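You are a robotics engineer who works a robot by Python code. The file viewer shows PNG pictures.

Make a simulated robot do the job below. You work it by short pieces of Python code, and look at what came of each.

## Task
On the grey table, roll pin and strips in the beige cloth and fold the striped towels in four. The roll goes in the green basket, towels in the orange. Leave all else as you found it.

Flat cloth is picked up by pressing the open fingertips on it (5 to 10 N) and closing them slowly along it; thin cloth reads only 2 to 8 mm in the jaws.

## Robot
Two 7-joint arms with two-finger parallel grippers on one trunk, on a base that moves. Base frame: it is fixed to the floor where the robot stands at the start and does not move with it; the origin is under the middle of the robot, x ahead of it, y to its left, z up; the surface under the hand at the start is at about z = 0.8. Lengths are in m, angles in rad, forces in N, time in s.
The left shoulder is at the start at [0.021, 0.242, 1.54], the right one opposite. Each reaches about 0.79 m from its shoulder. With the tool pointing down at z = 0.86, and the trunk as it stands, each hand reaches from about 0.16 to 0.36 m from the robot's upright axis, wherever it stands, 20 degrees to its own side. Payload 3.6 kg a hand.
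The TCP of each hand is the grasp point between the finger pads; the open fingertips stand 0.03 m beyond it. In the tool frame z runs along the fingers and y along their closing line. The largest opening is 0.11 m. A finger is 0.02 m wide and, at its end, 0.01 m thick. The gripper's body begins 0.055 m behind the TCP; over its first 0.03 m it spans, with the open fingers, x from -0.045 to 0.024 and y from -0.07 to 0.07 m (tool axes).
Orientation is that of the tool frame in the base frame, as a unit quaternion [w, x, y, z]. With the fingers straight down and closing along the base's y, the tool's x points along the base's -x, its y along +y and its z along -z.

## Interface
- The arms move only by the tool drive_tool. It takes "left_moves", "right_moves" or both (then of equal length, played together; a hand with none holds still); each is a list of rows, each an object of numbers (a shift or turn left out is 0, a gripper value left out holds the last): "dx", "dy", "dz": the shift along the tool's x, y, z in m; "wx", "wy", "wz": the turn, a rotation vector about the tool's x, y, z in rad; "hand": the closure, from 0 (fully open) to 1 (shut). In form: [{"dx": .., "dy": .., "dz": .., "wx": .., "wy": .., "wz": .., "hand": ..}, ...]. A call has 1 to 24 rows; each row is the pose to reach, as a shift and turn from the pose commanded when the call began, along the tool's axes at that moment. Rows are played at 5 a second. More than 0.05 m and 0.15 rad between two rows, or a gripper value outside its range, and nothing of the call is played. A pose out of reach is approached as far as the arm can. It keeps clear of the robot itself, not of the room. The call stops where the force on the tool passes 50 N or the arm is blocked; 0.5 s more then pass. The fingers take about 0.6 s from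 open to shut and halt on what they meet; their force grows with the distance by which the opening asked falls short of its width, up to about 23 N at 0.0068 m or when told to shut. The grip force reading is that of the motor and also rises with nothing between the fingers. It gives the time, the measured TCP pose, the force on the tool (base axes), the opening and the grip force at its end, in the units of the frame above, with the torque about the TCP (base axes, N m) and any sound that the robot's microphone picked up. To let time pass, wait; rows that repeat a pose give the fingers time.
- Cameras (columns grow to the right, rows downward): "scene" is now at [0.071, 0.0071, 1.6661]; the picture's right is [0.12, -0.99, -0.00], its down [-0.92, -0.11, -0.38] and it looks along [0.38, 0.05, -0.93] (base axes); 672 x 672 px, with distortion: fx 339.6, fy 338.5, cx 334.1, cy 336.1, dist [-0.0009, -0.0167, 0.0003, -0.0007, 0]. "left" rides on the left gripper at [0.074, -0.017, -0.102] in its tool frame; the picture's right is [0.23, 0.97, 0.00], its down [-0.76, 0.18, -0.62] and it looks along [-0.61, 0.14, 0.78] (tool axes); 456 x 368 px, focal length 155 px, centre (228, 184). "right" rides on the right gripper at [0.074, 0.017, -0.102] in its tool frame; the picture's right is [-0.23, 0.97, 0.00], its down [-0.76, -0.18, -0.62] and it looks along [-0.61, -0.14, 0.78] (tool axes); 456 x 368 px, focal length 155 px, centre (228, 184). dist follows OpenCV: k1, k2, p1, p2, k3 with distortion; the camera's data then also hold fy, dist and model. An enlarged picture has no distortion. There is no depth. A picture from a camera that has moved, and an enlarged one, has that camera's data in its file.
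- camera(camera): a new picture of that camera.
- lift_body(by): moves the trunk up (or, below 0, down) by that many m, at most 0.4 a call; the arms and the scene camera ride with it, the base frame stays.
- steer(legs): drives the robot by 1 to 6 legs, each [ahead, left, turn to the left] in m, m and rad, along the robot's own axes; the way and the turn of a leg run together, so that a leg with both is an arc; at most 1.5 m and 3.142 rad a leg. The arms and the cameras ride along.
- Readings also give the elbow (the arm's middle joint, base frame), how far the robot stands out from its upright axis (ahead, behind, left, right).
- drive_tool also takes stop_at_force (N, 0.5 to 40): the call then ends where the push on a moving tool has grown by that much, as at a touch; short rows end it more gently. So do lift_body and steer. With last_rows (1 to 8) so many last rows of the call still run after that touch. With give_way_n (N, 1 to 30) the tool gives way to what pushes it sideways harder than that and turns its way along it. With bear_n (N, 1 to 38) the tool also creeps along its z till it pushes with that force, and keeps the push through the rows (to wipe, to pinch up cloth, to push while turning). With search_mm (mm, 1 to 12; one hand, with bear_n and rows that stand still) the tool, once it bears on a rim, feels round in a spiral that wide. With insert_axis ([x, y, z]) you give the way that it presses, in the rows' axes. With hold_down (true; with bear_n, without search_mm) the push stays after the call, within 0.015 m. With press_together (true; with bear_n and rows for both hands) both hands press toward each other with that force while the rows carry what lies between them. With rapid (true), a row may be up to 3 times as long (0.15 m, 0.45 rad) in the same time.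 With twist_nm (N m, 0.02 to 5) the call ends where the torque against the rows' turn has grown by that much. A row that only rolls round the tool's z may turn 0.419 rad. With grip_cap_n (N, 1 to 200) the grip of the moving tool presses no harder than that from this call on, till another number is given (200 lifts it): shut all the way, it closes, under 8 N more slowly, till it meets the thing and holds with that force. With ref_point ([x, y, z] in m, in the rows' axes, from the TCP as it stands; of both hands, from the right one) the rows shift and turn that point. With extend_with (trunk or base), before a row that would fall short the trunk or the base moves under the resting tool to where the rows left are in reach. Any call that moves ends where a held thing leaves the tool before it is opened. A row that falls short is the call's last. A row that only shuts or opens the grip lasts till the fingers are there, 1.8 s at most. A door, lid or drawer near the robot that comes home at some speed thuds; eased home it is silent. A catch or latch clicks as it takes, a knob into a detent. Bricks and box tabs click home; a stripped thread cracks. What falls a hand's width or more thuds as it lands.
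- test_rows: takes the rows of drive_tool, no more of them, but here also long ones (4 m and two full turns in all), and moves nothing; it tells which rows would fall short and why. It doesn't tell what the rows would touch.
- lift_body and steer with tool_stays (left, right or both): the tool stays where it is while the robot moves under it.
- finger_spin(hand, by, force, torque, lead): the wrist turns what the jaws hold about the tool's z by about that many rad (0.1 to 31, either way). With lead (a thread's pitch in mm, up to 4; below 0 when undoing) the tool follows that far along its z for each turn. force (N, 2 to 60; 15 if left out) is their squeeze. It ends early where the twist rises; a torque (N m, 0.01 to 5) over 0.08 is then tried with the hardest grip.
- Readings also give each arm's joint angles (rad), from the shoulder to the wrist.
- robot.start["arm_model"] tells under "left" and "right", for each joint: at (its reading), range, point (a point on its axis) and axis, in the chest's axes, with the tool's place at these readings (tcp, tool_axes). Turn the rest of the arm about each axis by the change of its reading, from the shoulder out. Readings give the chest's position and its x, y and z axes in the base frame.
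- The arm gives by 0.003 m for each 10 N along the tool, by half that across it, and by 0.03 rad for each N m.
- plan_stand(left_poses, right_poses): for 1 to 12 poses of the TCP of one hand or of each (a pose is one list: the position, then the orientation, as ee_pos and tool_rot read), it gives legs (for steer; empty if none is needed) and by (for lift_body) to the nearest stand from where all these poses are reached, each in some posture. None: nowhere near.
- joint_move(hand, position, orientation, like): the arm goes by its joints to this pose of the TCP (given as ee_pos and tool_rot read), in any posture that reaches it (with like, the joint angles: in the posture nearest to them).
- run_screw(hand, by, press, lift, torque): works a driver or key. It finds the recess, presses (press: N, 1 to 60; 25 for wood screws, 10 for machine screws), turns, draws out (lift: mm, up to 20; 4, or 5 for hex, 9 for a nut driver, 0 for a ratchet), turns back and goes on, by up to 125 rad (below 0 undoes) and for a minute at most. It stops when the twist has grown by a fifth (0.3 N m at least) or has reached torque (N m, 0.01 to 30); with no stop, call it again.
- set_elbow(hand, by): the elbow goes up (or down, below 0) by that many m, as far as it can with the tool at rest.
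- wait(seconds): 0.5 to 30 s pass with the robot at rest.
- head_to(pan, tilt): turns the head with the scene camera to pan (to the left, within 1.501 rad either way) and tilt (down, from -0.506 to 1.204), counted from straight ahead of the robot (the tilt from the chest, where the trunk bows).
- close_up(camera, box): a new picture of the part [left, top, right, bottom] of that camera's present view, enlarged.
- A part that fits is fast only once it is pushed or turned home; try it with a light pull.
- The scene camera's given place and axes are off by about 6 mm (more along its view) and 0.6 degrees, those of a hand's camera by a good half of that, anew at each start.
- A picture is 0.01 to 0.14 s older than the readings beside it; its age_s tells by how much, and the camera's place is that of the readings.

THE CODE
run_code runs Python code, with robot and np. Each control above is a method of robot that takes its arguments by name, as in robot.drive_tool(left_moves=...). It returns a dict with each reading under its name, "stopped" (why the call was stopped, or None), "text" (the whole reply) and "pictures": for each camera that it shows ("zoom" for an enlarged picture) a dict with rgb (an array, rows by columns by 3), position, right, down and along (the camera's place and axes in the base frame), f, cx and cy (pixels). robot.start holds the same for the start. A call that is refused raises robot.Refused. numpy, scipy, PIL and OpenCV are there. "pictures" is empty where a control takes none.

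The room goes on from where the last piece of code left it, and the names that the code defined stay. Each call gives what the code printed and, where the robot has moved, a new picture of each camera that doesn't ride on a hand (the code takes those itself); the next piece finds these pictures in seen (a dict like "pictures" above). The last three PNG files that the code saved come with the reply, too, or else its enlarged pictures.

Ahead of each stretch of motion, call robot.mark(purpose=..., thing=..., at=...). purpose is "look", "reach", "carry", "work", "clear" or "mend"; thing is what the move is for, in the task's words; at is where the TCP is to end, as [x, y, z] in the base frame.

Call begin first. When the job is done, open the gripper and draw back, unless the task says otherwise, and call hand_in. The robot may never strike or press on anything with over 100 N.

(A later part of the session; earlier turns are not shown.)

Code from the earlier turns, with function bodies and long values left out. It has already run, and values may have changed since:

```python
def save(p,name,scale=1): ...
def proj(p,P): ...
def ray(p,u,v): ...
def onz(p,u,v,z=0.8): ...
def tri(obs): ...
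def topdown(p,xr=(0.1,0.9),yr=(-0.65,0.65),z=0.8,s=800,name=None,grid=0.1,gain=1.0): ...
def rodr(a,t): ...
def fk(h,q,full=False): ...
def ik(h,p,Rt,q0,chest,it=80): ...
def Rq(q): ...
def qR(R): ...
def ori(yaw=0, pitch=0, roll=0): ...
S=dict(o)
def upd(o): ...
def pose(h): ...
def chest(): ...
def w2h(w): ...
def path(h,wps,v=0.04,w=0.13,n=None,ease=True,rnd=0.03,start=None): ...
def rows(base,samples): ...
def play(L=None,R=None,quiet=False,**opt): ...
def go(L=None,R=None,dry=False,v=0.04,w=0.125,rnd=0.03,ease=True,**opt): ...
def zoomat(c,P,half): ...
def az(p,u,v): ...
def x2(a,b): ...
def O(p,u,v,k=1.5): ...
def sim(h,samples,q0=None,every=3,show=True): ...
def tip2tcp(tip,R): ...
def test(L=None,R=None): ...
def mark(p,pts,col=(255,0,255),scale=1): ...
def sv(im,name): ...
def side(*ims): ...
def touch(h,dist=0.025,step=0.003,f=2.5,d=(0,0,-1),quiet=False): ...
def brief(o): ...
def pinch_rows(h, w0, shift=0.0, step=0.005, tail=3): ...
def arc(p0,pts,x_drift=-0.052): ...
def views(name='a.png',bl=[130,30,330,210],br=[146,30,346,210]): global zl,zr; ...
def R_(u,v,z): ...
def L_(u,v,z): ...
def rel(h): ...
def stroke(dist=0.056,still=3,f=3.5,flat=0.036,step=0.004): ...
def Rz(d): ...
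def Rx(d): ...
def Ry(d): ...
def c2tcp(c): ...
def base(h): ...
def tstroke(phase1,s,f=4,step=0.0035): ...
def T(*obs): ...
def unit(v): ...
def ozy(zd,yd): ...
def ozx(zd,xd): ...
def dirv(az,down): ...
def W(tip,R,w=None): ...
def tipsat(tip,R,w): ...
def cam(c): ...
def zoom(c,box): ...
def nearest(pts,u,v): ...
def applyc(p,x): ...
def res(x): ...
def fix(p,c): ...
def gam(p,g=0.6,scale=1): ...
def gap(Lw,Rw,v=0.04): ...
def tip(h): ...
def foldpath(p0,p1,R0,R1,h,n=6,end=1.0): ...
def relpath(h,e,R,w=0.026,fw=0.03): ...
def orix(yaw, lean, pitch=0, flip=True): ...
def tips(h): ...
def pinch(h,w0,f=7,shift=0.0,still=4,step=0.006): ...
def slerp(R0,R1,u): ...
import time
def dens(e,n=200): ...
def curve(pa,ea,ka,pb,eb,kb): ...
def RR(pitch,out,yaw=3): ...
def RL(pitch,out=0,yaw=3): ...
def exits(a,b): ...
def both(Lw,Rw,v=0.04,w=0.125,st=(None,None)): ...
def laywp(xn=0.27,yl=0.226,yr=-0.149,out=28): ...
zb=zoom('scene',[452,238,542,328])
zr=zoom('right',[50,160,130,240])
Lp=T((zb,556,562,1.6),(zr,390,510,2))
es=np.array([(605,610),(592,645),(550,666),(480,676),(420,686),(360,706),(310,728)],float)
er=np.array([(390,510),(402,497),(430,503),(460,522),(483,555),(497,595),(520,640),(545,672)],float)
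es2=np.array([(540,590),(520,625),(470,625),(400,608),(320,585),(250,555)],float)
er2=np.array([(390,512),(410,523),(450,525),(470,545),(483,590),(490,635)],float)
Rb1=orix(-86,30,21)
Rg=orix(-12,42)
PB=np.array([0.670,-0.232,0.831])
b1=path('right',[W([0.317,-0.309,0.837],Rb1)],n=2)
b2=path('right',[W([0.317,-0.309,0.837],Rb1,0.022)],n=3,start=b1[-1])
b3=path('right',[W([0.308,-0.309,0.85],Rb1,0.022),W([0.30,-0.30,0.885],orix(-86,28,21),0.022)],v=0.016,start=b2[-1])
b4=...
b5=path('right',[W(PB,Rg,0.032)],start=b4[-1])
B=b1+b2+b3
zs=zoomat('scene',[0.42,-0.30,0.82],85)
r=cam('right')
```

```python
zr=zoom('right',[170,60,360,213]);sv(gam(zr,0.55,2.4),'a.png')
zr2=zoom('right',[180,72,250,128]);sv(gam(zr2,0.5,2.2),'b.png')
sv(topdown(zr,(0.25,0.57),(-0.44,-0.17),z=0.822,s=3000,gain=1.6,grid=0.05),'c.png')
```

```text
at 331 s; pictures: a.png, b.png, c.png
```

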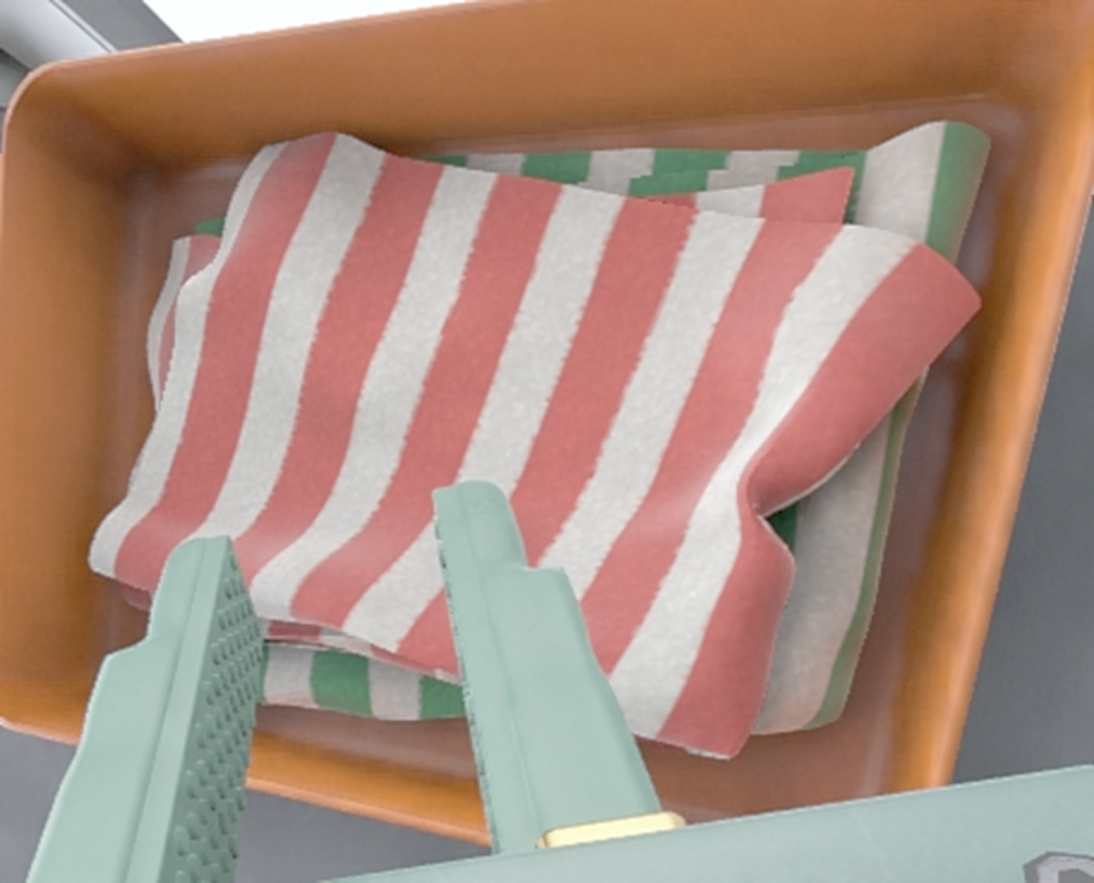

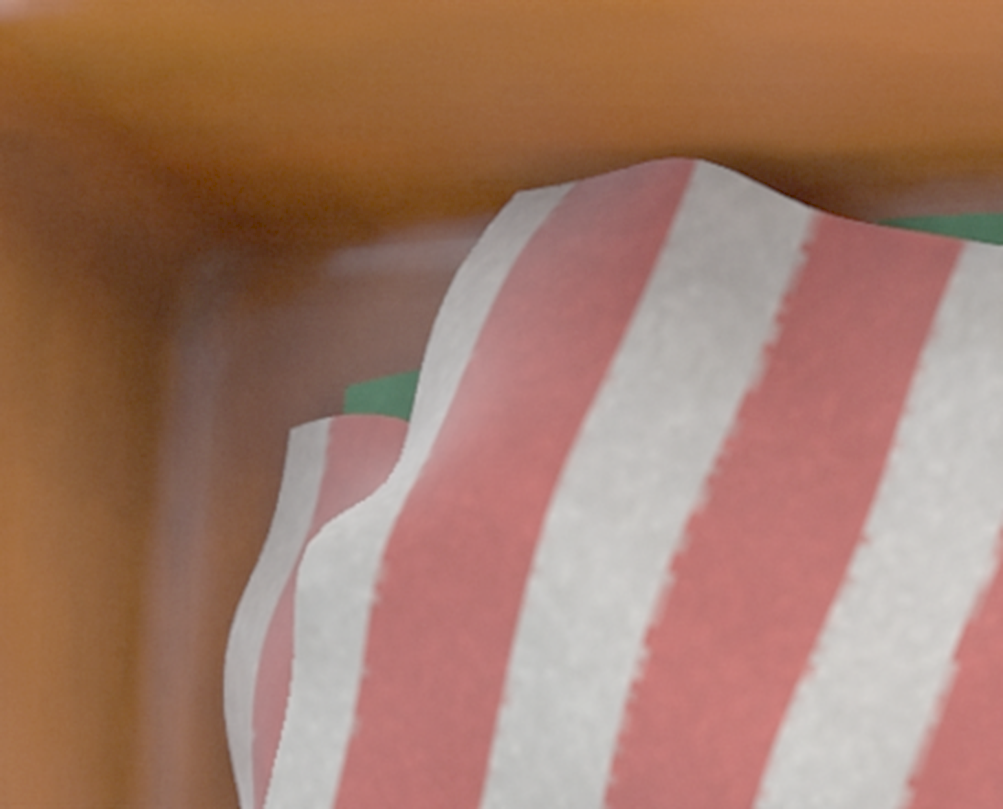

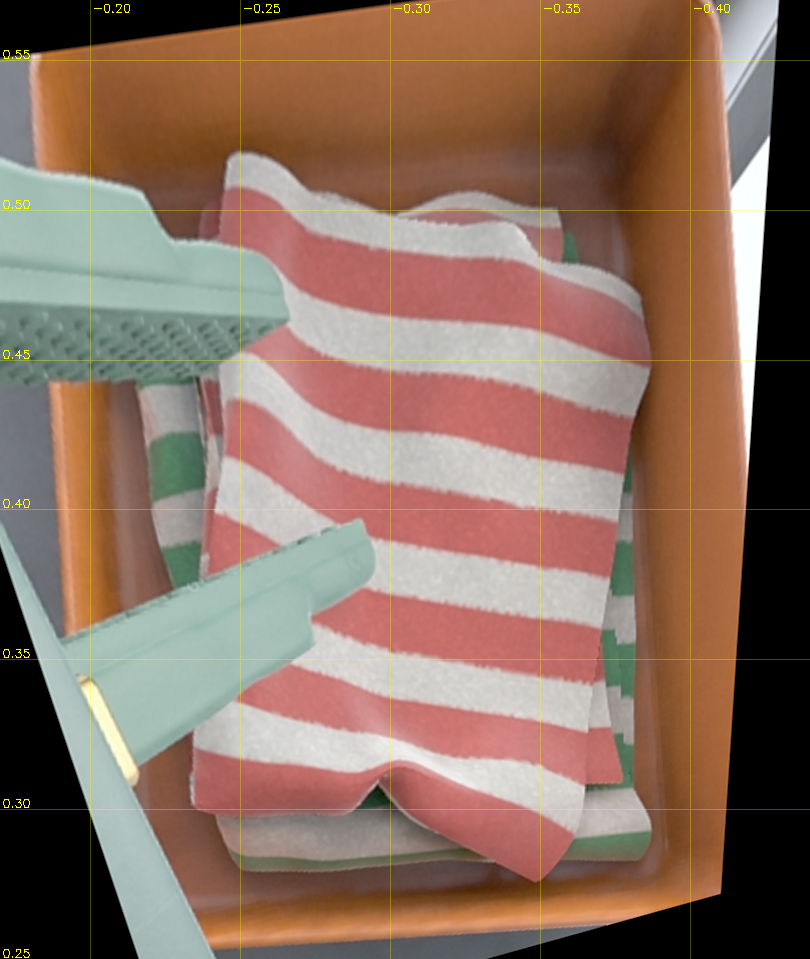

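```python
robot.mark(purpose='reach',thing='brown striped towel',at=tip2tcp(PB,Rg).tolist())
go(R=[W([0.55,-0.22,0.94],slerp(Rb1,Rg,0.85),0.032),W(PB-0.06*Rg[:,2],Rg,0.032)])
zr=zoomat('right',PB,70)
sv(mark(zr,[PB]+tipsat(PB,Rg,0.032)+[Lp],scale=2.4),'a.png')
```

```text
t=333.9 stop=None
 l p=[0.4378, 0.2685, 1.0072] F=[0.4, -0.3, 0.1] w=0.0389 gf=0.0 q=[1.56, 0.51, -1.75, 2.01, 1.46, -1.68, 0.56] el=[0.3, 0.54, 1.23]
 r p=[0.6115, -0.2206, 0.8978] F=[-0.9, -0.8, 0.9] w=0.0305 gf=0.1 q=[1.4, 0.9, -1.95, 1.38, 0.76, -0.74, -1.46] el=[0.27, -0.3, 1.2]
 !! stops so far: 1
at 334 s; pictures: scene, a.png
```

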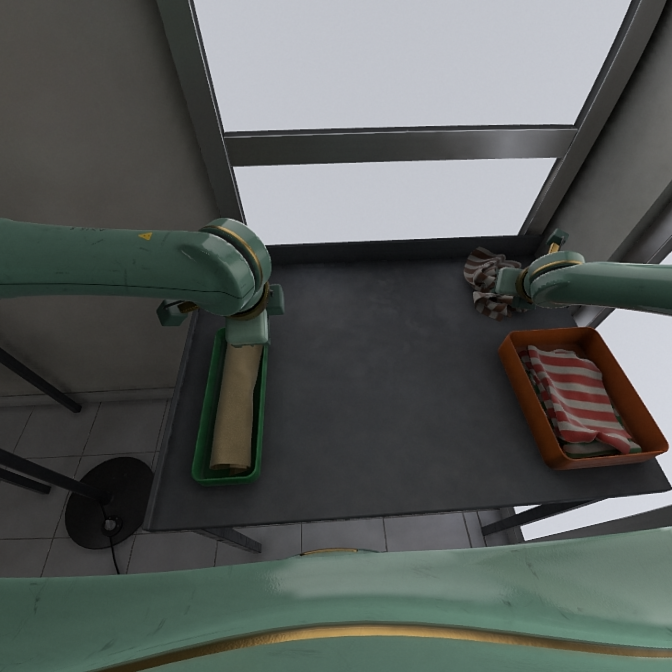

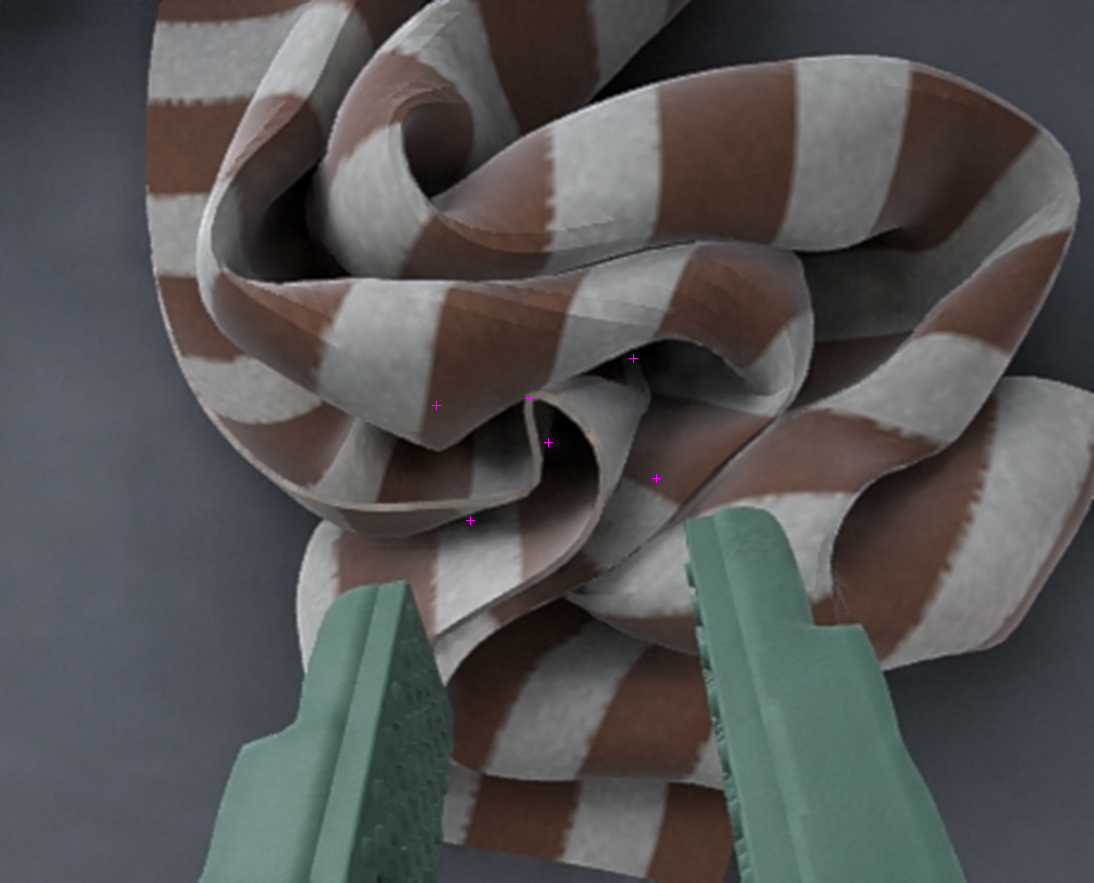

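```python
PB=np.array([0.666,-0.235,0.830])
robot.mark(purpose='reach',thing='brown striped towel',at=tip2tcp(PB,Rg).tolist())
o=go(R=[W(PB,Rg,0.032)],v=0.016)
zr0=zoomat('right',PB,70)
play(R=pinch_rows('right',0.032,step=0.011,tail=2),grip_cap_n=200)
zr=zoomat('right',PB,70)
sv(side(gam(zr0,0.7,1.7),gam(zr,0.7,1.7)),'a.png')
```

```text
t=335.8 stop=None
 l p=[0.4379, 0.2685, 1.0072] F=[0.2, -0.3, 0.3] w=0.0389 gf=0.1 q=[1.56, 0.51, -1.75, 2.01, 1.46, -1.68, 0.56] el=[0.3, 0.54, 1.23]
 r p=[0.647, -0.2305, 0.8529] F=[-1.1, -0.8, 0.9] w=0.0305 gf=0.1 q=[1.32, 0.72, -1.99, 1.01, 0.82, -0.51, -1.6] el=[0.3, -0.26, 1.17]
 !! stops so far: 1
t=342.2 stop=None
 l p=[0.4379, 0.2685, 1.0072] F=[0.0, -0.3, 0.3] w=0.0389 gf=0.1 q=[1.56, 0.51, -1.75, 2.01, 1.46, -1.68, 0.56] el=[0.3, 0.54, 1.23]
 r p=[0.6471, -0.2307, 0.8526] F=[-1.1, -1.0, 1.0] w=0.0038 gf=5.3 q=[1.32, 0.72, -1.99, 1.01, 0.82, -0.51, -1.61] el=[0.3, -0.26, 1.17]
 !! stops so far: 1
at 342 s; pictures: scene, a.png
```

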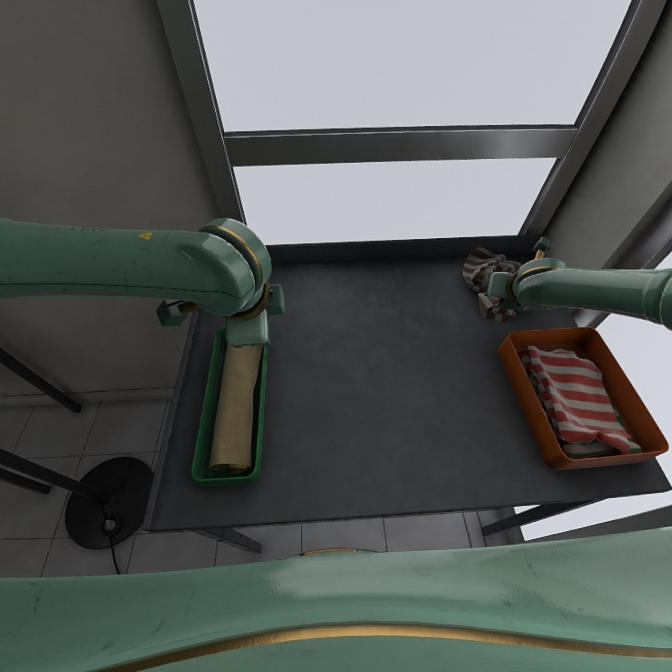

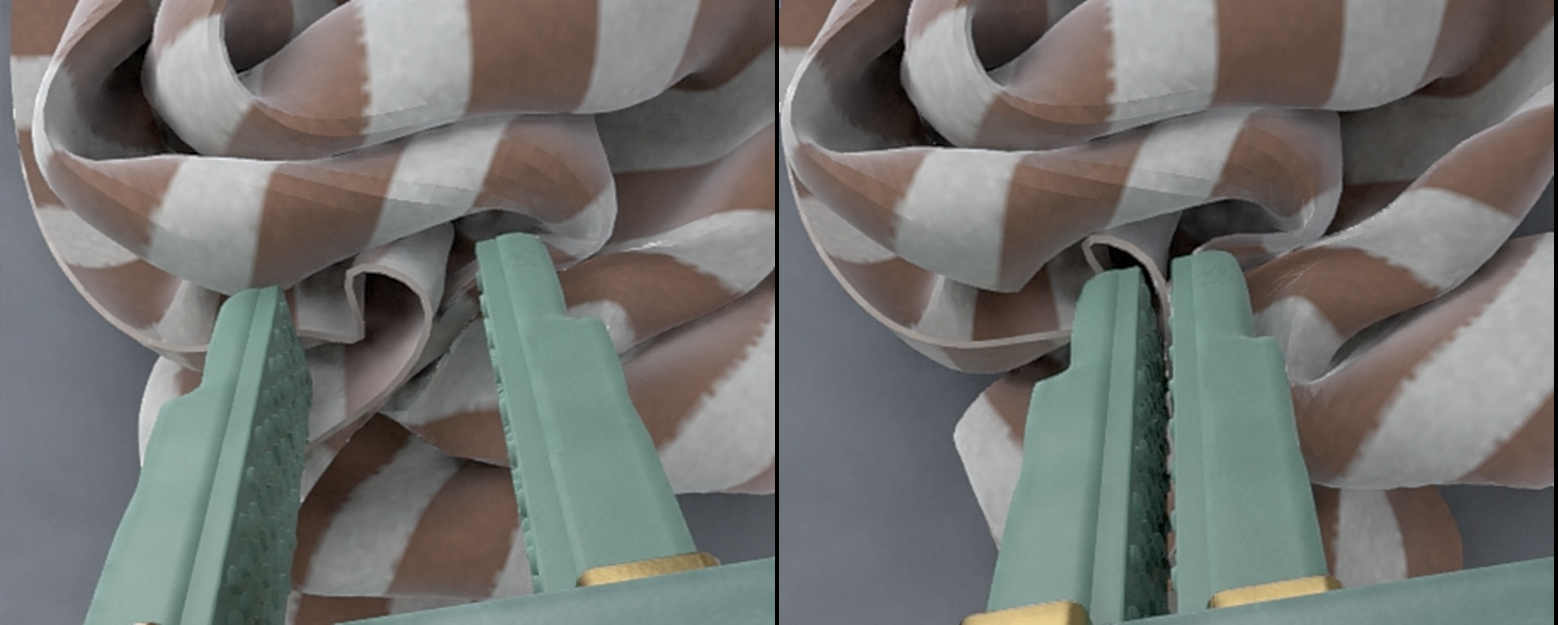

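```python
RHb=ozx(dirv(35,28),[0,0,1])
Rw=[W([0.63,-0.215,0.98],Rg,0.0),W([0.60,-0.16,1.17],slerp(Rg,RHb,0.4)),W([0.50,0.01,1.25],RHb)]
RLw=ozx(dirv(-45,12),[0,0,-1])
Lw=[W([0.41,0.19,1.0],RLw,0.045)]
Rw=[(p,R,1.0) for p,R,_ in Rw]
a,b=both(Lw,Rw);print(len(a));t=test(a[:24],b[:24]);sim('right',b,every=4);sim('left',a,every=6)
robot.mark(purpose='carry',thing='brown striped towel',at=Rw[-1][0].tolist())
if 'every row' in t:
    play(None,b[:2],grip_cap_n=200)
    if S['right_grip_width']>0.0012: play(path('left',Lw,n=len(b)-2),b[2:])
time.sleep(2.5)
zs=zoomat('scene',[0.50,0.02,1.08],105);l=cam('left')
sv(side(gam(zs,0.6,1.2),gam(l,0.6,2)),'a.png')
```

```text
16
TEST: every row is in reach
r 0 [ 0.642 -0.228  0.873] el [ 0.29 -0.27  1.19] q [ 1.36  0.78 -1.98  1.12  0.82 -0.58 -1.58] err 0.0000
r 4 [ 0.608 -0.207  1.016] el [ 0.25 -0.33  1.26] q [ 1.68  1.03 -1.96  1.64  1.04 -0.96 -1.6 ] err 0.0000
r 8 [ 0.582 -0.17   1.162] el [ 0.21 -0.36  1.3 ] q [ 1.96  1.2  -1.88  1.89  1.32 -1.03 -1.93] err 0.0000
r 12 [ 0.516 -0.066  1.236] el [ 0.2  -0.36  1.31] q [ 2.07  1.23 -1.79  2.19  1.37 -0.97 -2.03] err 0.0000
r 15 [ 0.478 -0.005  1.264] el [ 0.21 -0.36  1.32] q [ 2.1   1.18 -1.74  2.3   1.36 -0.91 -2.04] err 0.0000
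l 0 [0.436 0.266 1.007] el [0.29 0.55 1.23] q [ 1.54  0.53 -1.74  2.03  1.43 -1.64  0.56] err 0.0000
l 6 [0.416 0.243 1.007] el [0.24 0.6  1.17] q [ 1.27  0.75 -1.58  2.2   0.93 -1.17  0.69] err 0.0000
l 12 [0.396 0.219 1.006] el [0.16 0.61 1.09] q [ 0.77  0.82 -1.32  2.22  0.19 -0.69  0.99] err 0.0000
l 15 [0.389 0.211 1.006] el [0.12 0.6  1.05] q [ 0.53  0.77 -1.16  2.19 -0.1  -0.53  1.11] err 0.0000
t=343.0 stop=None
 l p=[0.4377, 0.2687, 1.0072] F=[0.4, 0.1, 0.4] w=0.0389 gf=0.2 q=[1.56, 0.51, -1.75, 2.01, 1.46, -1.68, 0.56] el=[0.3, 0.54, 1.23]
 r p=[0.6327, -0.2237, 0.9055] F=[-1.0, -1.0, 0.6] w=0.0035 gf=5.6 q=[1.43, 0.86, -1.97, 1.28, 0.85, -0.69, -1.57] el=[0.28, -0.29, 1.21]
 !! stops so far: 1
t=346.4 stop=None
 l p=[0.3894, 0.2109, 1.0062] F=[0.3, -0.2, 0.3] w=0.0448 gf=0.0 q=[0.52, 0.76, -1.14, 2.19, -0.07, -0.53, 1.08] el=[0.12, 0.6, 1.05]
 r p=[0.4808, -0.0065, 1.2663] F=[-1.8, -2.0, 0.1] w=0.0035 gf=4.9 q=[2.11, 1.18, -1.74, 2.28, 1.38, -0.91, -2.04] el=[0.2, -0.36, 1.33]
 !! stops so far: 1
at 349 s; pictures: scene, a.png
```

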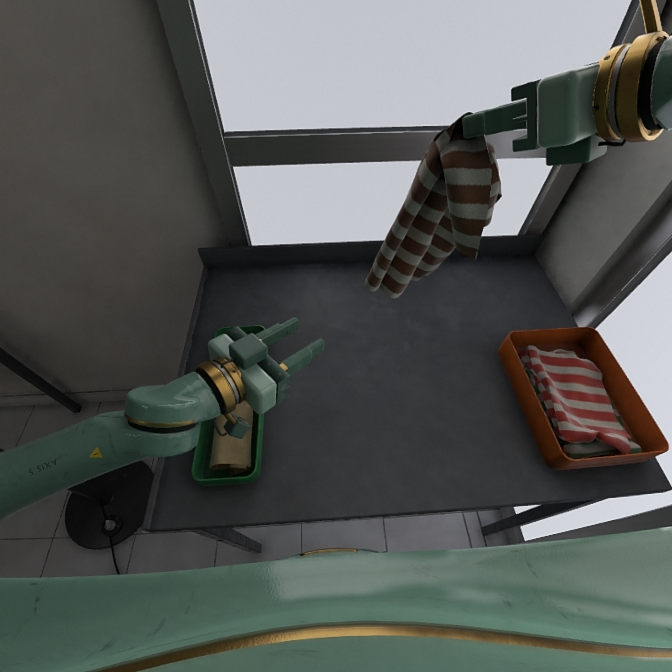

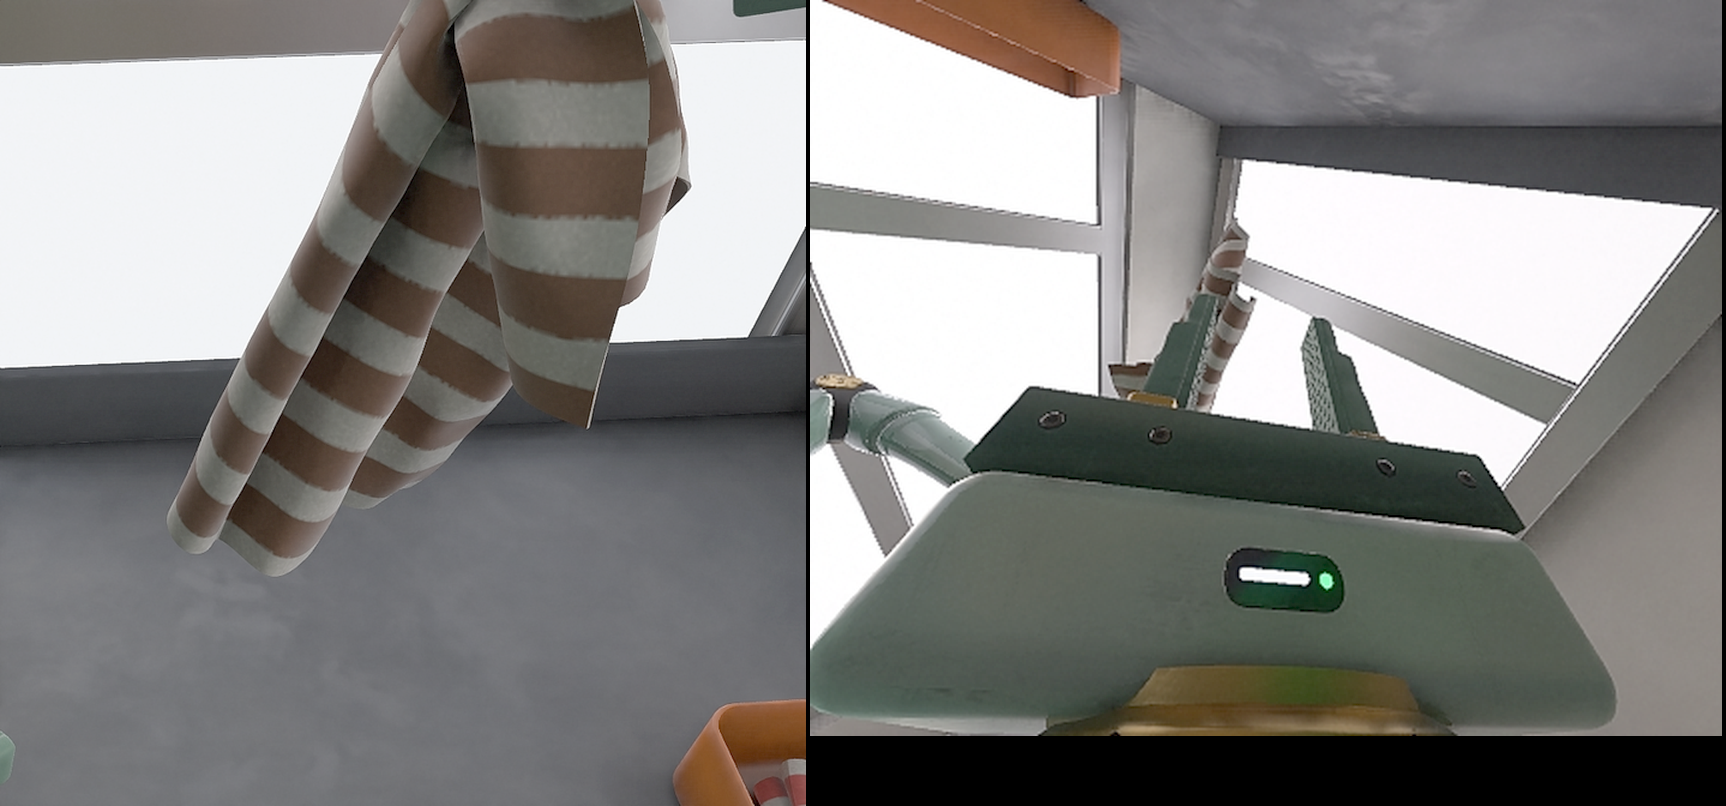

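```python
time.sleep(2.5)
zs=zoom('scene',[355,215,450,310]);zl=zoom('left',[175,100,245,156])
sv(side(gam(zs,0.55,1.2),gam(zl,0.55,2)),'a.png')
zs2=zoom('scene',[385,105,545,265]);zl2=zoom('left',[135,140,235,221])
sv(side(gam(zs2,0.55,1.2),gam(zl2,0.55,2)),'b.png')
r=cam('right');sv(gam(r,0.55,2.2),'c.png')
```

```text
at 350 s; pictures: a.png, b.png, c.png
```

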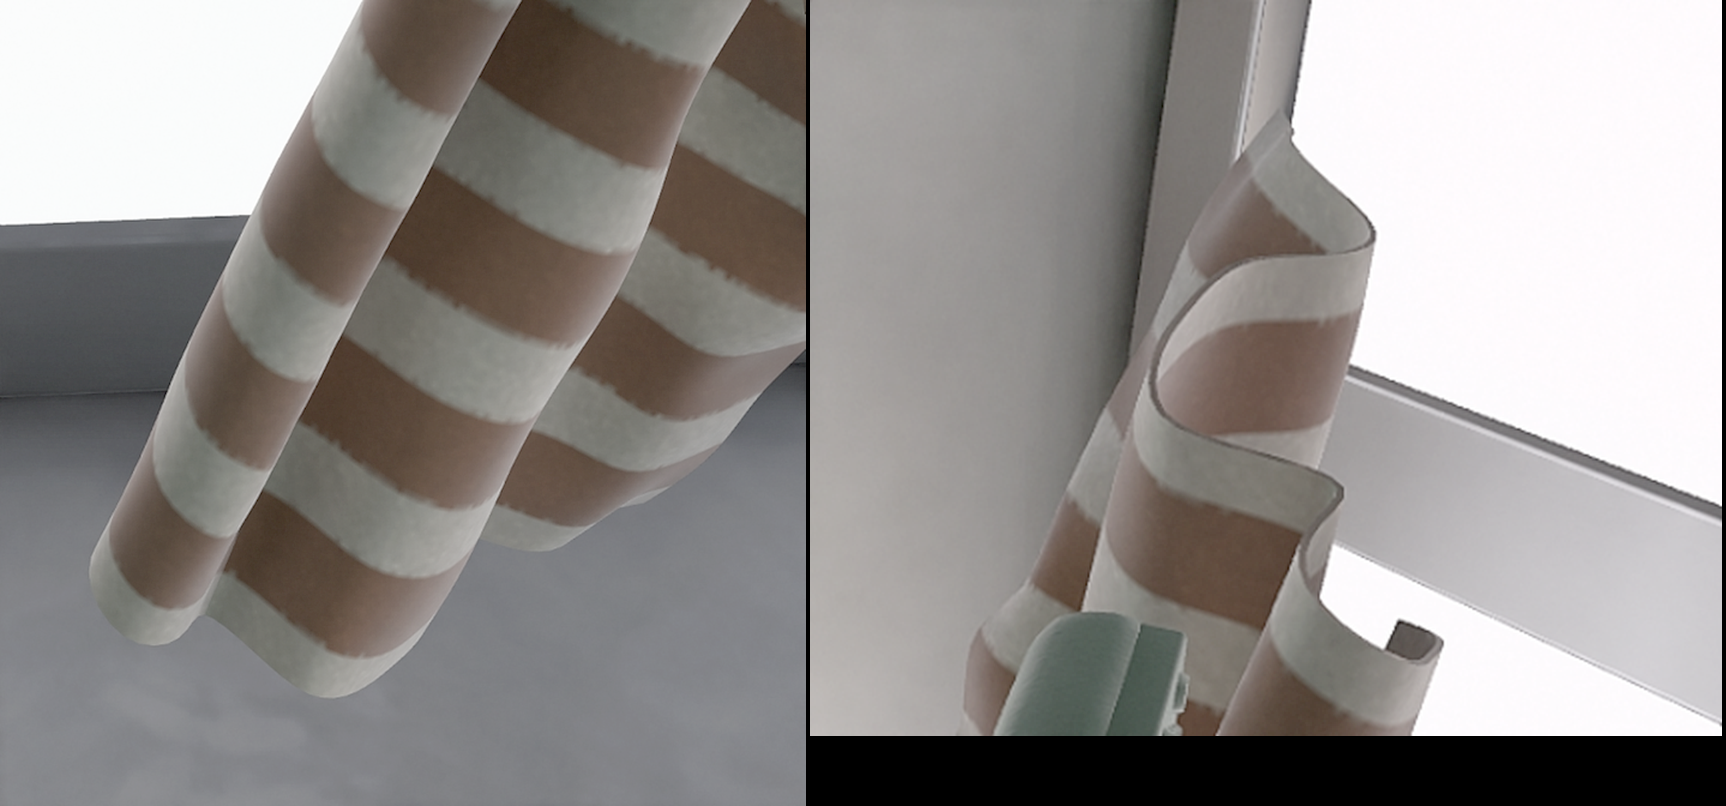

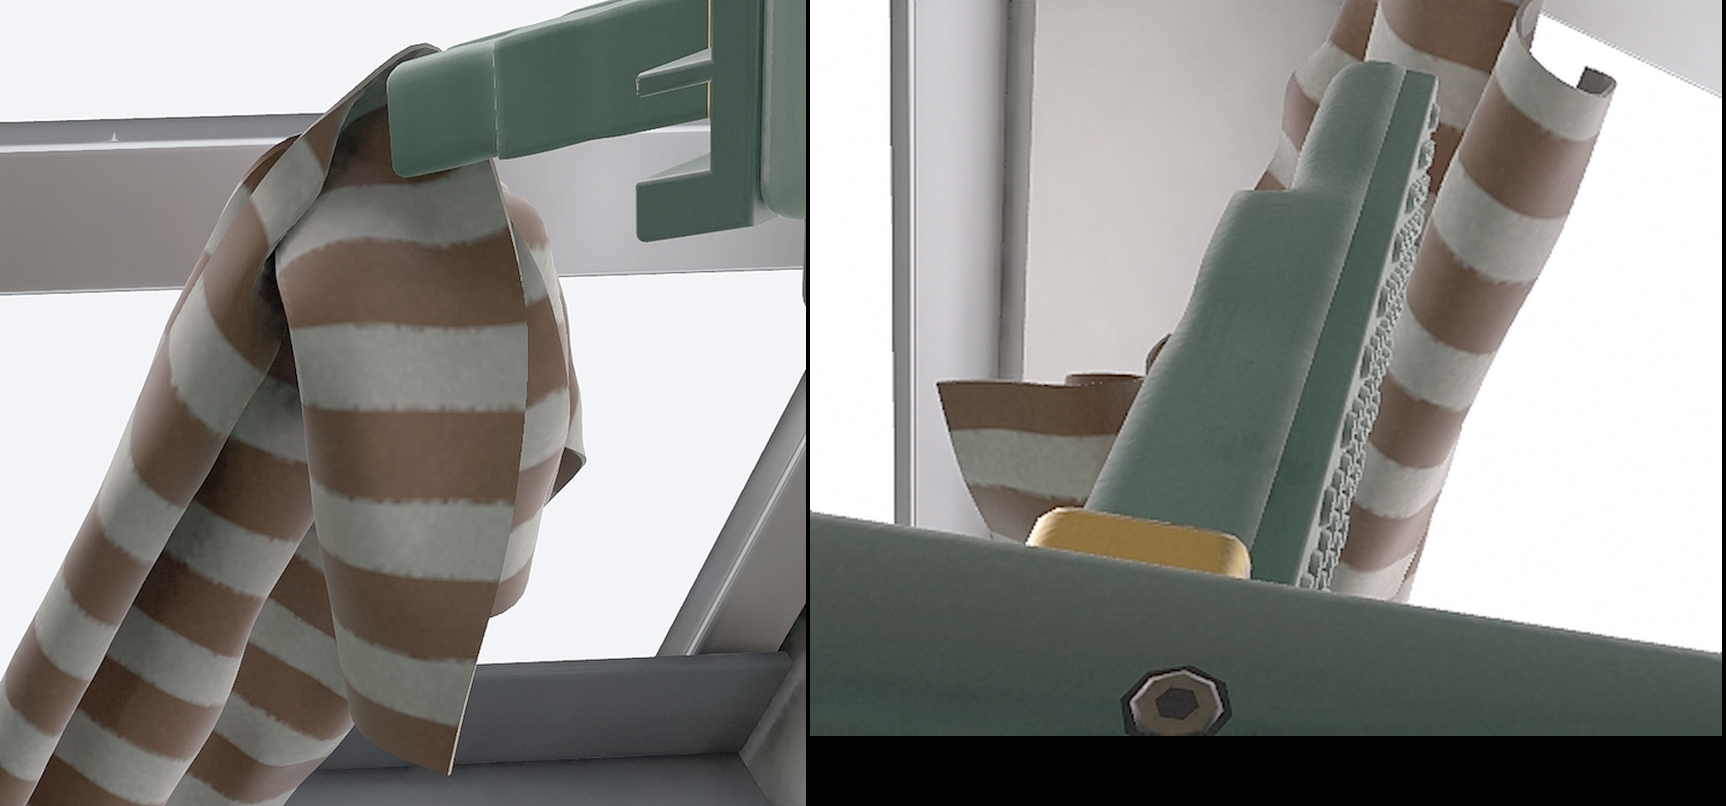

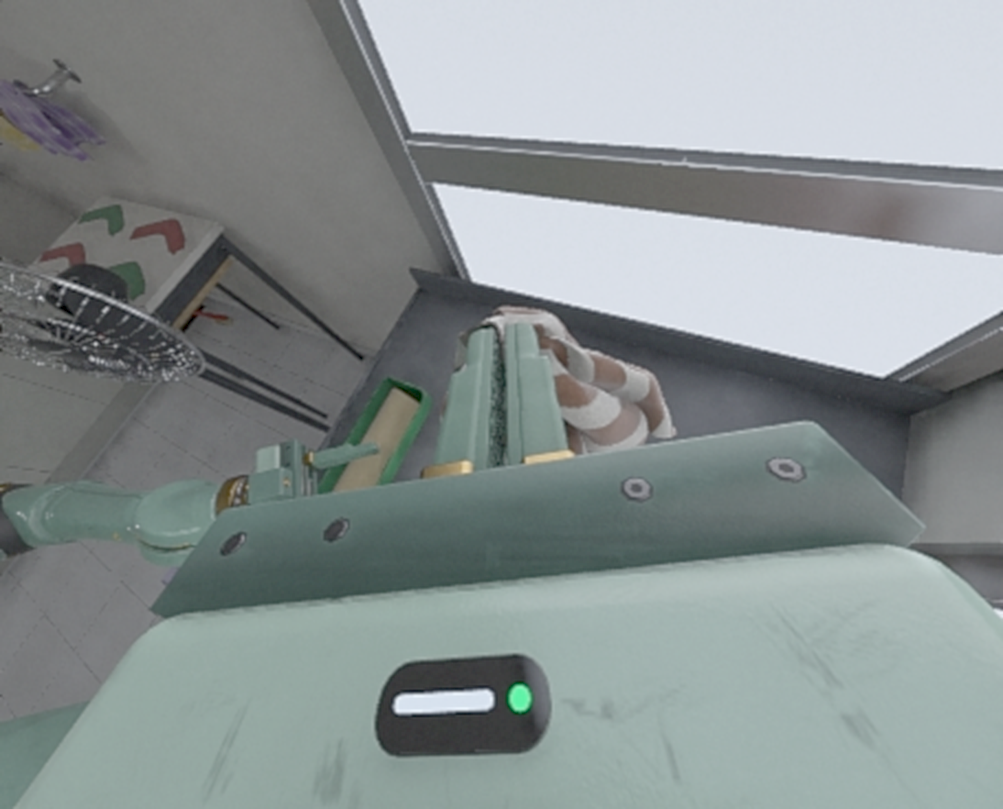

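```python
Kb=T((zs2,451,773,1.2),(zl2,937-810,382,2))
k1=T((zs2,461,724,1.2),(zl2,948-810,431,2))
k2=T((zs2,474,660,1.2),(zl2,968-810,486,2))
C=curve(zs2,np.array([(430,765),(400,752),(375,740),(355,722)],float),1.2,zl2,np.array([(127,382),(180,382),(220,379),(256,385),(300,385),(335,380)],float),2)
print(tip('right'))
d=ray(zl,(1398-810)/2,622/2);print([np.round(zl['position']+d*t,3) for t in (0.25,0.27,0.29)])
print(T((zs,150,645,1.2),(zl,1340-810,628,2)),T((zs,330,697,1.2),(zl,1155-810,400,2)))
```

```text
[ 0.4297 -0.0188  1.131 ] [0.0008 0.0008]
[ 0.4319 -0.0173  1.1442] [0.001 0.001]
[ 0.436  -0.0157  1.1599] [0.0008 0.0008]
[ 0.435 -0.015  1.13 ] 0.0 32
[ 0.442 -0.009  1.128] 0.0 70
[ 0.448 -0.005  1.127] 0.0 102
[ 0.454 -0.001  1.127] 0.0 134
[0.5025 0.0087 1.2522]
[array([0.477, 0.118, 1.011]), array([0.492, 0.105, 1.016]), array([0.506, 0.092, 1.02 ])]
[0.4862 0.0953 1.017 ] [0.0039 0.0039]
[0.4864 0.0565 0.9996] [0.0007 0.0007]
[0.4862 0.0953 1.017 ] [0.4864 0.0565 0.9996]
at 350 s; pictures: none, as the robot has not moved
```

```python
t0=tip('right');R0=pose('right')[1]
ang=-57;Pn=np.array([0.585,0.02,1.25])
Rn=Rz(ang)@RHb
Kp=Pn+Rz(ang)@(Kb-t0);print(Kp)
RLg=ozx(dirv(37+ang,8),[0,0,-1])
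PN=Kp+RLg@np.array([-0.012,0,0.023])
Lw=[W(PN-0.075*RLg[:,2],RLg,0.042)];Rw=[W(Pn,Rn)]
a,b=both(Lw,Rw,w=0.1);t=test(a,b);ql,_=sim('left',a);sim('right',b)
sim('left',path('left',[W(PN,RLg)],start=a[-1]),ql)
def body(p,R):
    pts=[]
    for z in (0.03,0,-0.03): pts+=[(sx*0.01,sy*0.03,z) for sx in(-1,1) for sy in(-1,1)]
    for z in (-0.055,-0.085,-0.12): pts+=[(x,y,z) for x in(-0.05,-0.01,0.024) for y in(-0.07,-0.035,0,0.035,0.07)]
    pts+=[(-0.065,y,z) for y in(-0.02,0.02) for z in(-0.07,-0.11)]+[(0.09,y,z) for y in(-0.03,0.03) for z in(-0.09,-0.125)]
    for z in (-0.15,-0.19,-0.23): pts+=[(0.05*np.cos(t),0.05*np.sin(t),z) for t in np.arange(0,6.28,0.785)]
    return p+np.array(pts)@R.T
def clear(a,b): return np.round([np.min(np.linalg.norm(body(*x[:2])[:,None]-body(*y[:2])[None],axis=2)) for x,y in zip(a,b)],3)
print(clear(a,b),clear([W(PN,RLg)],b[-1:]))
```

```text
[0.5223 0.066  1.1289]
TEST: every row is in reach
l 0 [0.393 0.204 1.014] el [0.13 0.59 1.05] q [ 0.53  0.73 -1.14  2.2  -0.05 -0.59  1.09] err 0.0000
l 3 [0.409 0.172 1.054] el [0.15 0.55 1.02] q [ 0.57  0.55 -1.11  2.24  0.02 -0.91  1.12] err 0.0000
l 6 [0.425 0.139 1.095] el [0.18 0.48 1.01] q [ 0.6   0.33 -1.08  2.21  0.06 -1.19  1.15] err 0.0000
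l 9 [0.441 0.107 1.135] el [0.2  0.41 1.01] q [ 0.63  0.1  -1.05  2.13  0.03 -1.41  1.17] err 0.0000
l 11 [0.448 0.093 1.152] el [0.2  0.38 1.01] q [ 0.65  0.   -1.04  2.08  0.01 -1.48  1.18] err 0.0002
r 0 [ 0.485 -0.004  1.266] el [ 0.21 -0.35  1.33] q [ 2.11  1.15 -1.75  2.29  1.33 -0.97 -1.92] err 0.0000
r 3 [0.507 0.006 1.266] el [ 0.25 -0.31  1.35] q [ 2.13  0.96 -1.77  2.26  1.23 -1.3  -1.44] err 0.0000
r 6 [0.529 0.016 1.265] el [ 0.29 -0.26  1.38] q [ 2.16  0.75 -1.83  2.16  1.32 -1.63 -1.06] err 0.0000
r 9 [0.551 0.026 1.264] el [ 0.31 -0.2   1.4 ] q [ 2.19  0.53 -1.9   1.97  1.5  -1.88 -0.75] err 0.0000
r 11 [0.56  0.03  1.264] el [ 0.32 -0.18  1.41] q [ 2.2   0.44 -1.93  1.87  1.59 -1.96 -0.65] err 0.0000
l 0 [0.471 0.085 1.149] el [0.21 0.38 1.02] q [ 0.7  -0.01 -1.03  1.98  0.   -1.42  1.18] err 0.0000
l 2 [0.517 0.068 1.142] el [0.24 0.37 1.04] q [ 0.79 -0.05 -1.02  1.77 -0.02 -1.27  1.2 ] err 0.0000
[0.252 0.228 0.205 0.184 0.166 0.148 0.13  0.111 0.098 0.081 0.073 0.068] [0.036]
at 350 s; pictures: scene
```

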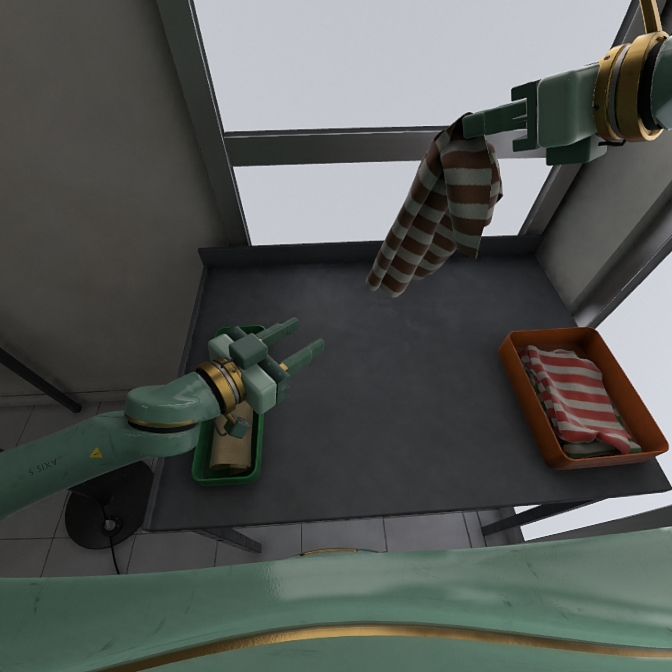

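```python
RLg=ozx(dirv(37+ang,1),[0,0,-1])
PN=Kp+RLg@np.array([-0.012,0,0.023])
Lw=[W(PN-0.07*RLg[:,2],RLg,0.042)]
a,b=both(Lw,Rw,w=0.1);t=test(a,b);print(clear(a,b),clear([W(PN,RLg)],b[-1:]))
robot.mark(purpose='reach',thing='brown striped towel (corner)',at=tip2tcp(PN,RLg).tolist())
if 'every row' in t: play(a,b)
time.sleep(2.5)
zs=zoomat('scene',Kp,50);zl=zoomat('left',Kp,55)
sv(side(mark(zs,[Kp],scale=1.2),mark(zl,[Kp]+tipsat(PN,RLg,0.042),scale=2)),'a.png')
```

```text
TEST: every row is in reach
[0.253 0.23  0.208 0.189 0.172 0.157 0.14  0.123 0.111 0.095 0.088 0.083] [0.048]
t=352.6 stop=None
 l p=[0.4503, 0.0922, 1.1432] F=[0.2, -0.3, 0.1] w=0.0418 gf=0.0 q=[0.57, 0.02, -1.05, 2.04, -0.25, -1.25, 1.17] el=[0.18, 0.39, 1.0]
 r p=[0.5612, 0.0293, 1.2642] F=[-1.2, -1.2, 0.8] w=0.0035 gf=5.1 q=[2.18, 0.44, -1.92, 1.87, 1.59, -1.97, -0.64] el=[0.32, -0.18, 1.41]
 !! stops so far: 1
at 355 s; pictures: scene, a.png
```

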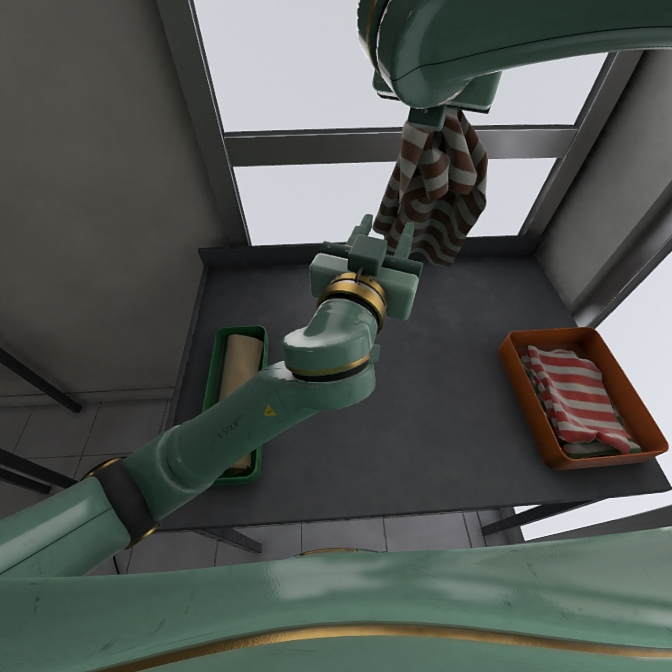

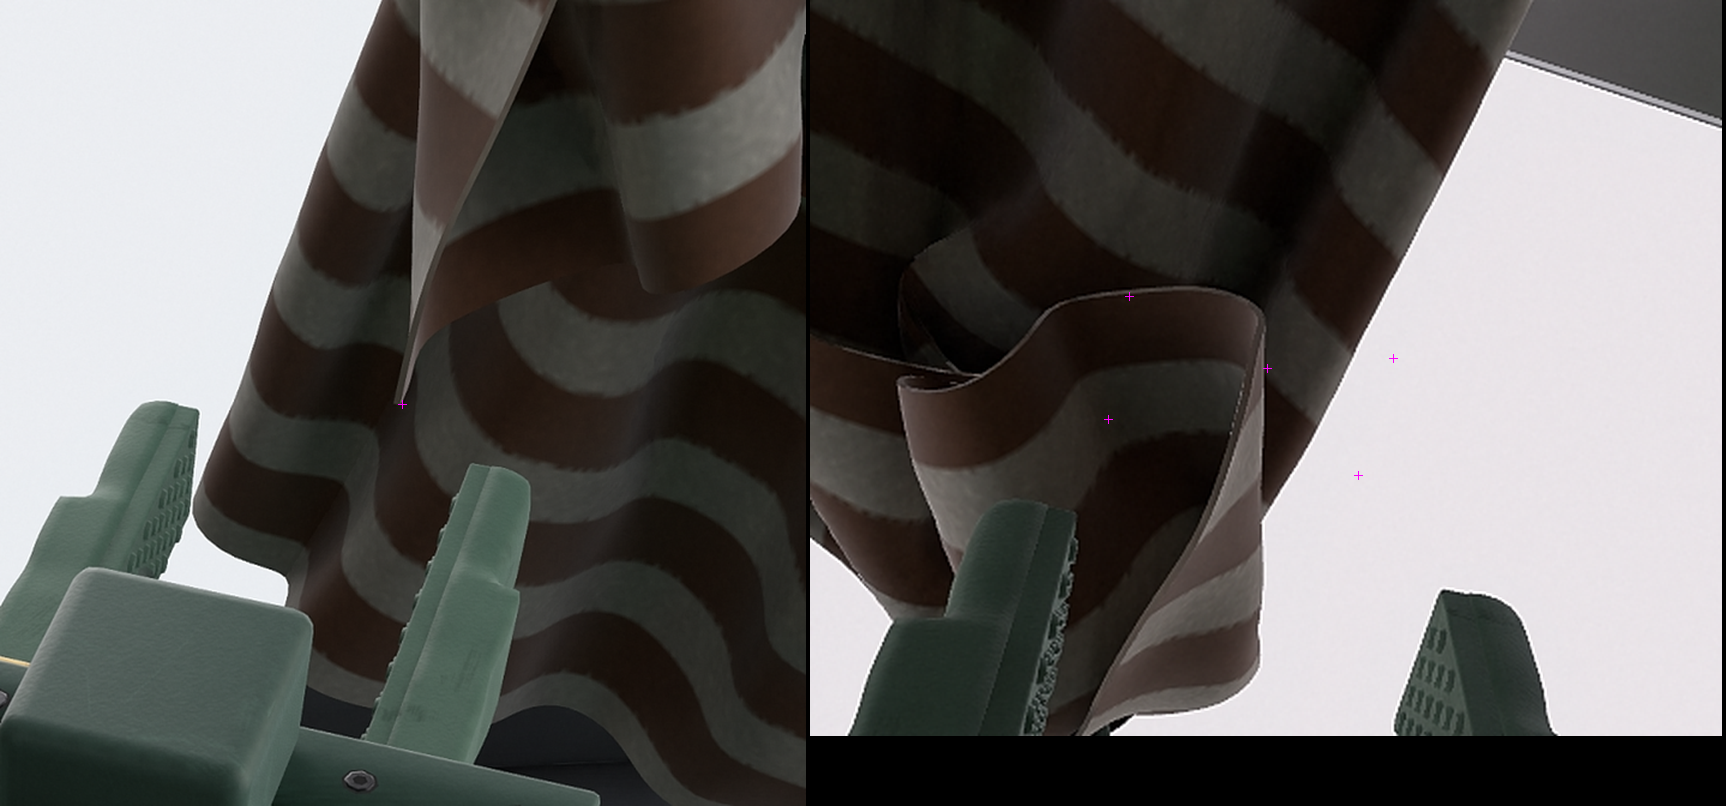

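```python
time.sleep(2)
zs=zoomat('scene',Kp,50);zl=zoomat('left',Kp,35)
sv(side(gam(zs,0.5,1.2),gam(zl,0.45,2)),'a.png')
```

```text
at 355 s; pictures: a.png
```

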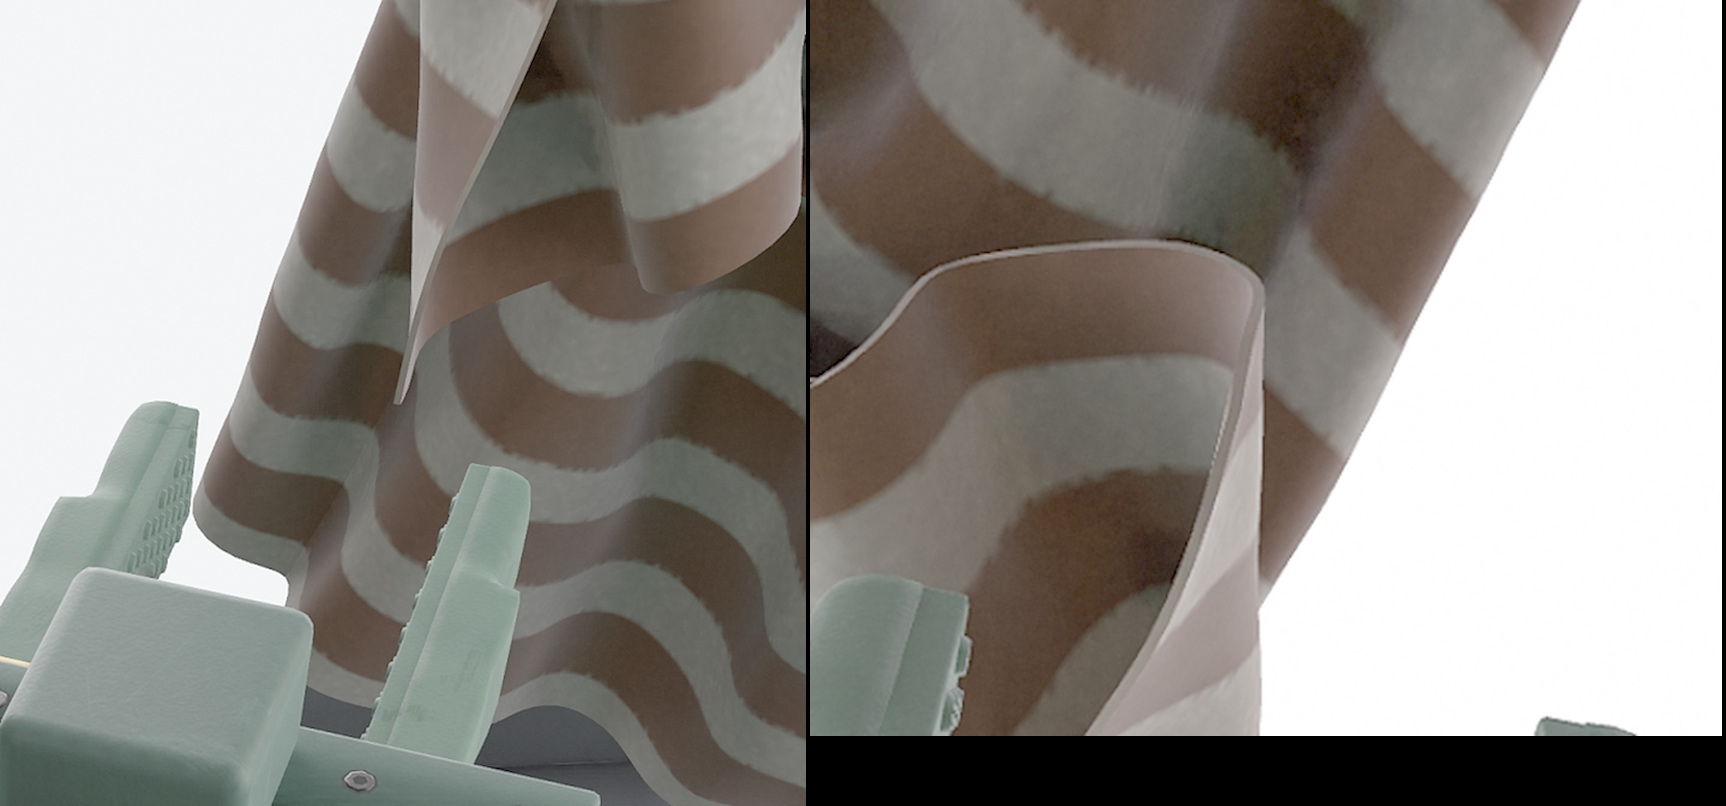

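```python
K1=T((zs,399,404,1.2),(zl,1245-810,358,2))
K2=T((zs,415,325,1.2),(zl,1225-810,468,2))
K3=T((zs,447,232,1.2),(zl,1178-810,592,2))
for P in (K1,K2,K3): print(np.round(RLg.T@(P-PN),4))
PN=PN+RLg[:,1]*float((RLg.T@((K1+K2)/2-PN))[1])
Lw=[W(PN-0.04*RLg[:,2],RLg,0.03),W(PN,RLg,0.03)]
t=go(L=Lw,dry=True)
if 'every row' in t: go(L=Lw,v=0.022)
zs=zoomat('scene',Kp,50);zl=zoomat('left',PN,55)
sv(side(gam(zs,0.5,1.2),gam(zl,0.45,2)),'a.png')
```

```text
[0.5223 0.0653 1.1286] [0.0013 0.0013]
[0.527  0.0642 1.1407] [0.0011 0.0011]
[0.5302 0.0613 1.1558] [0.0009 0.0009]
[ 0.0123 -0.0007 -0.0228]
[ 0.0001 -0.0001 -0.0182]
[-0.0151 -0.0017 -0.0144]
3 rows
TEST: every row is in reach
t=355.7 stop=None
 l p=[0.5158, 0.0679, 1.1406] F=[0.2, -0.1, 0.3] w=0.0297 gf=0.0 q=[0.72, -0.04, -1.01, 1.76, -0.24, -1.1, 1.21] el=[0.22, 0.37, 1.02]
 r p=[0.5615, 0.0298, 1.2642] F=[-1.1, -1.5, 0.6] w=0.0035 gf=4.6 q=[2.18, 0.44, -1.92, 1.87, 1.58, -1.97, -0.64] el=[0.32, -0.18, 1.41]
 !! stops so far: 1
at 356 s; pictures: scene, a.png
```

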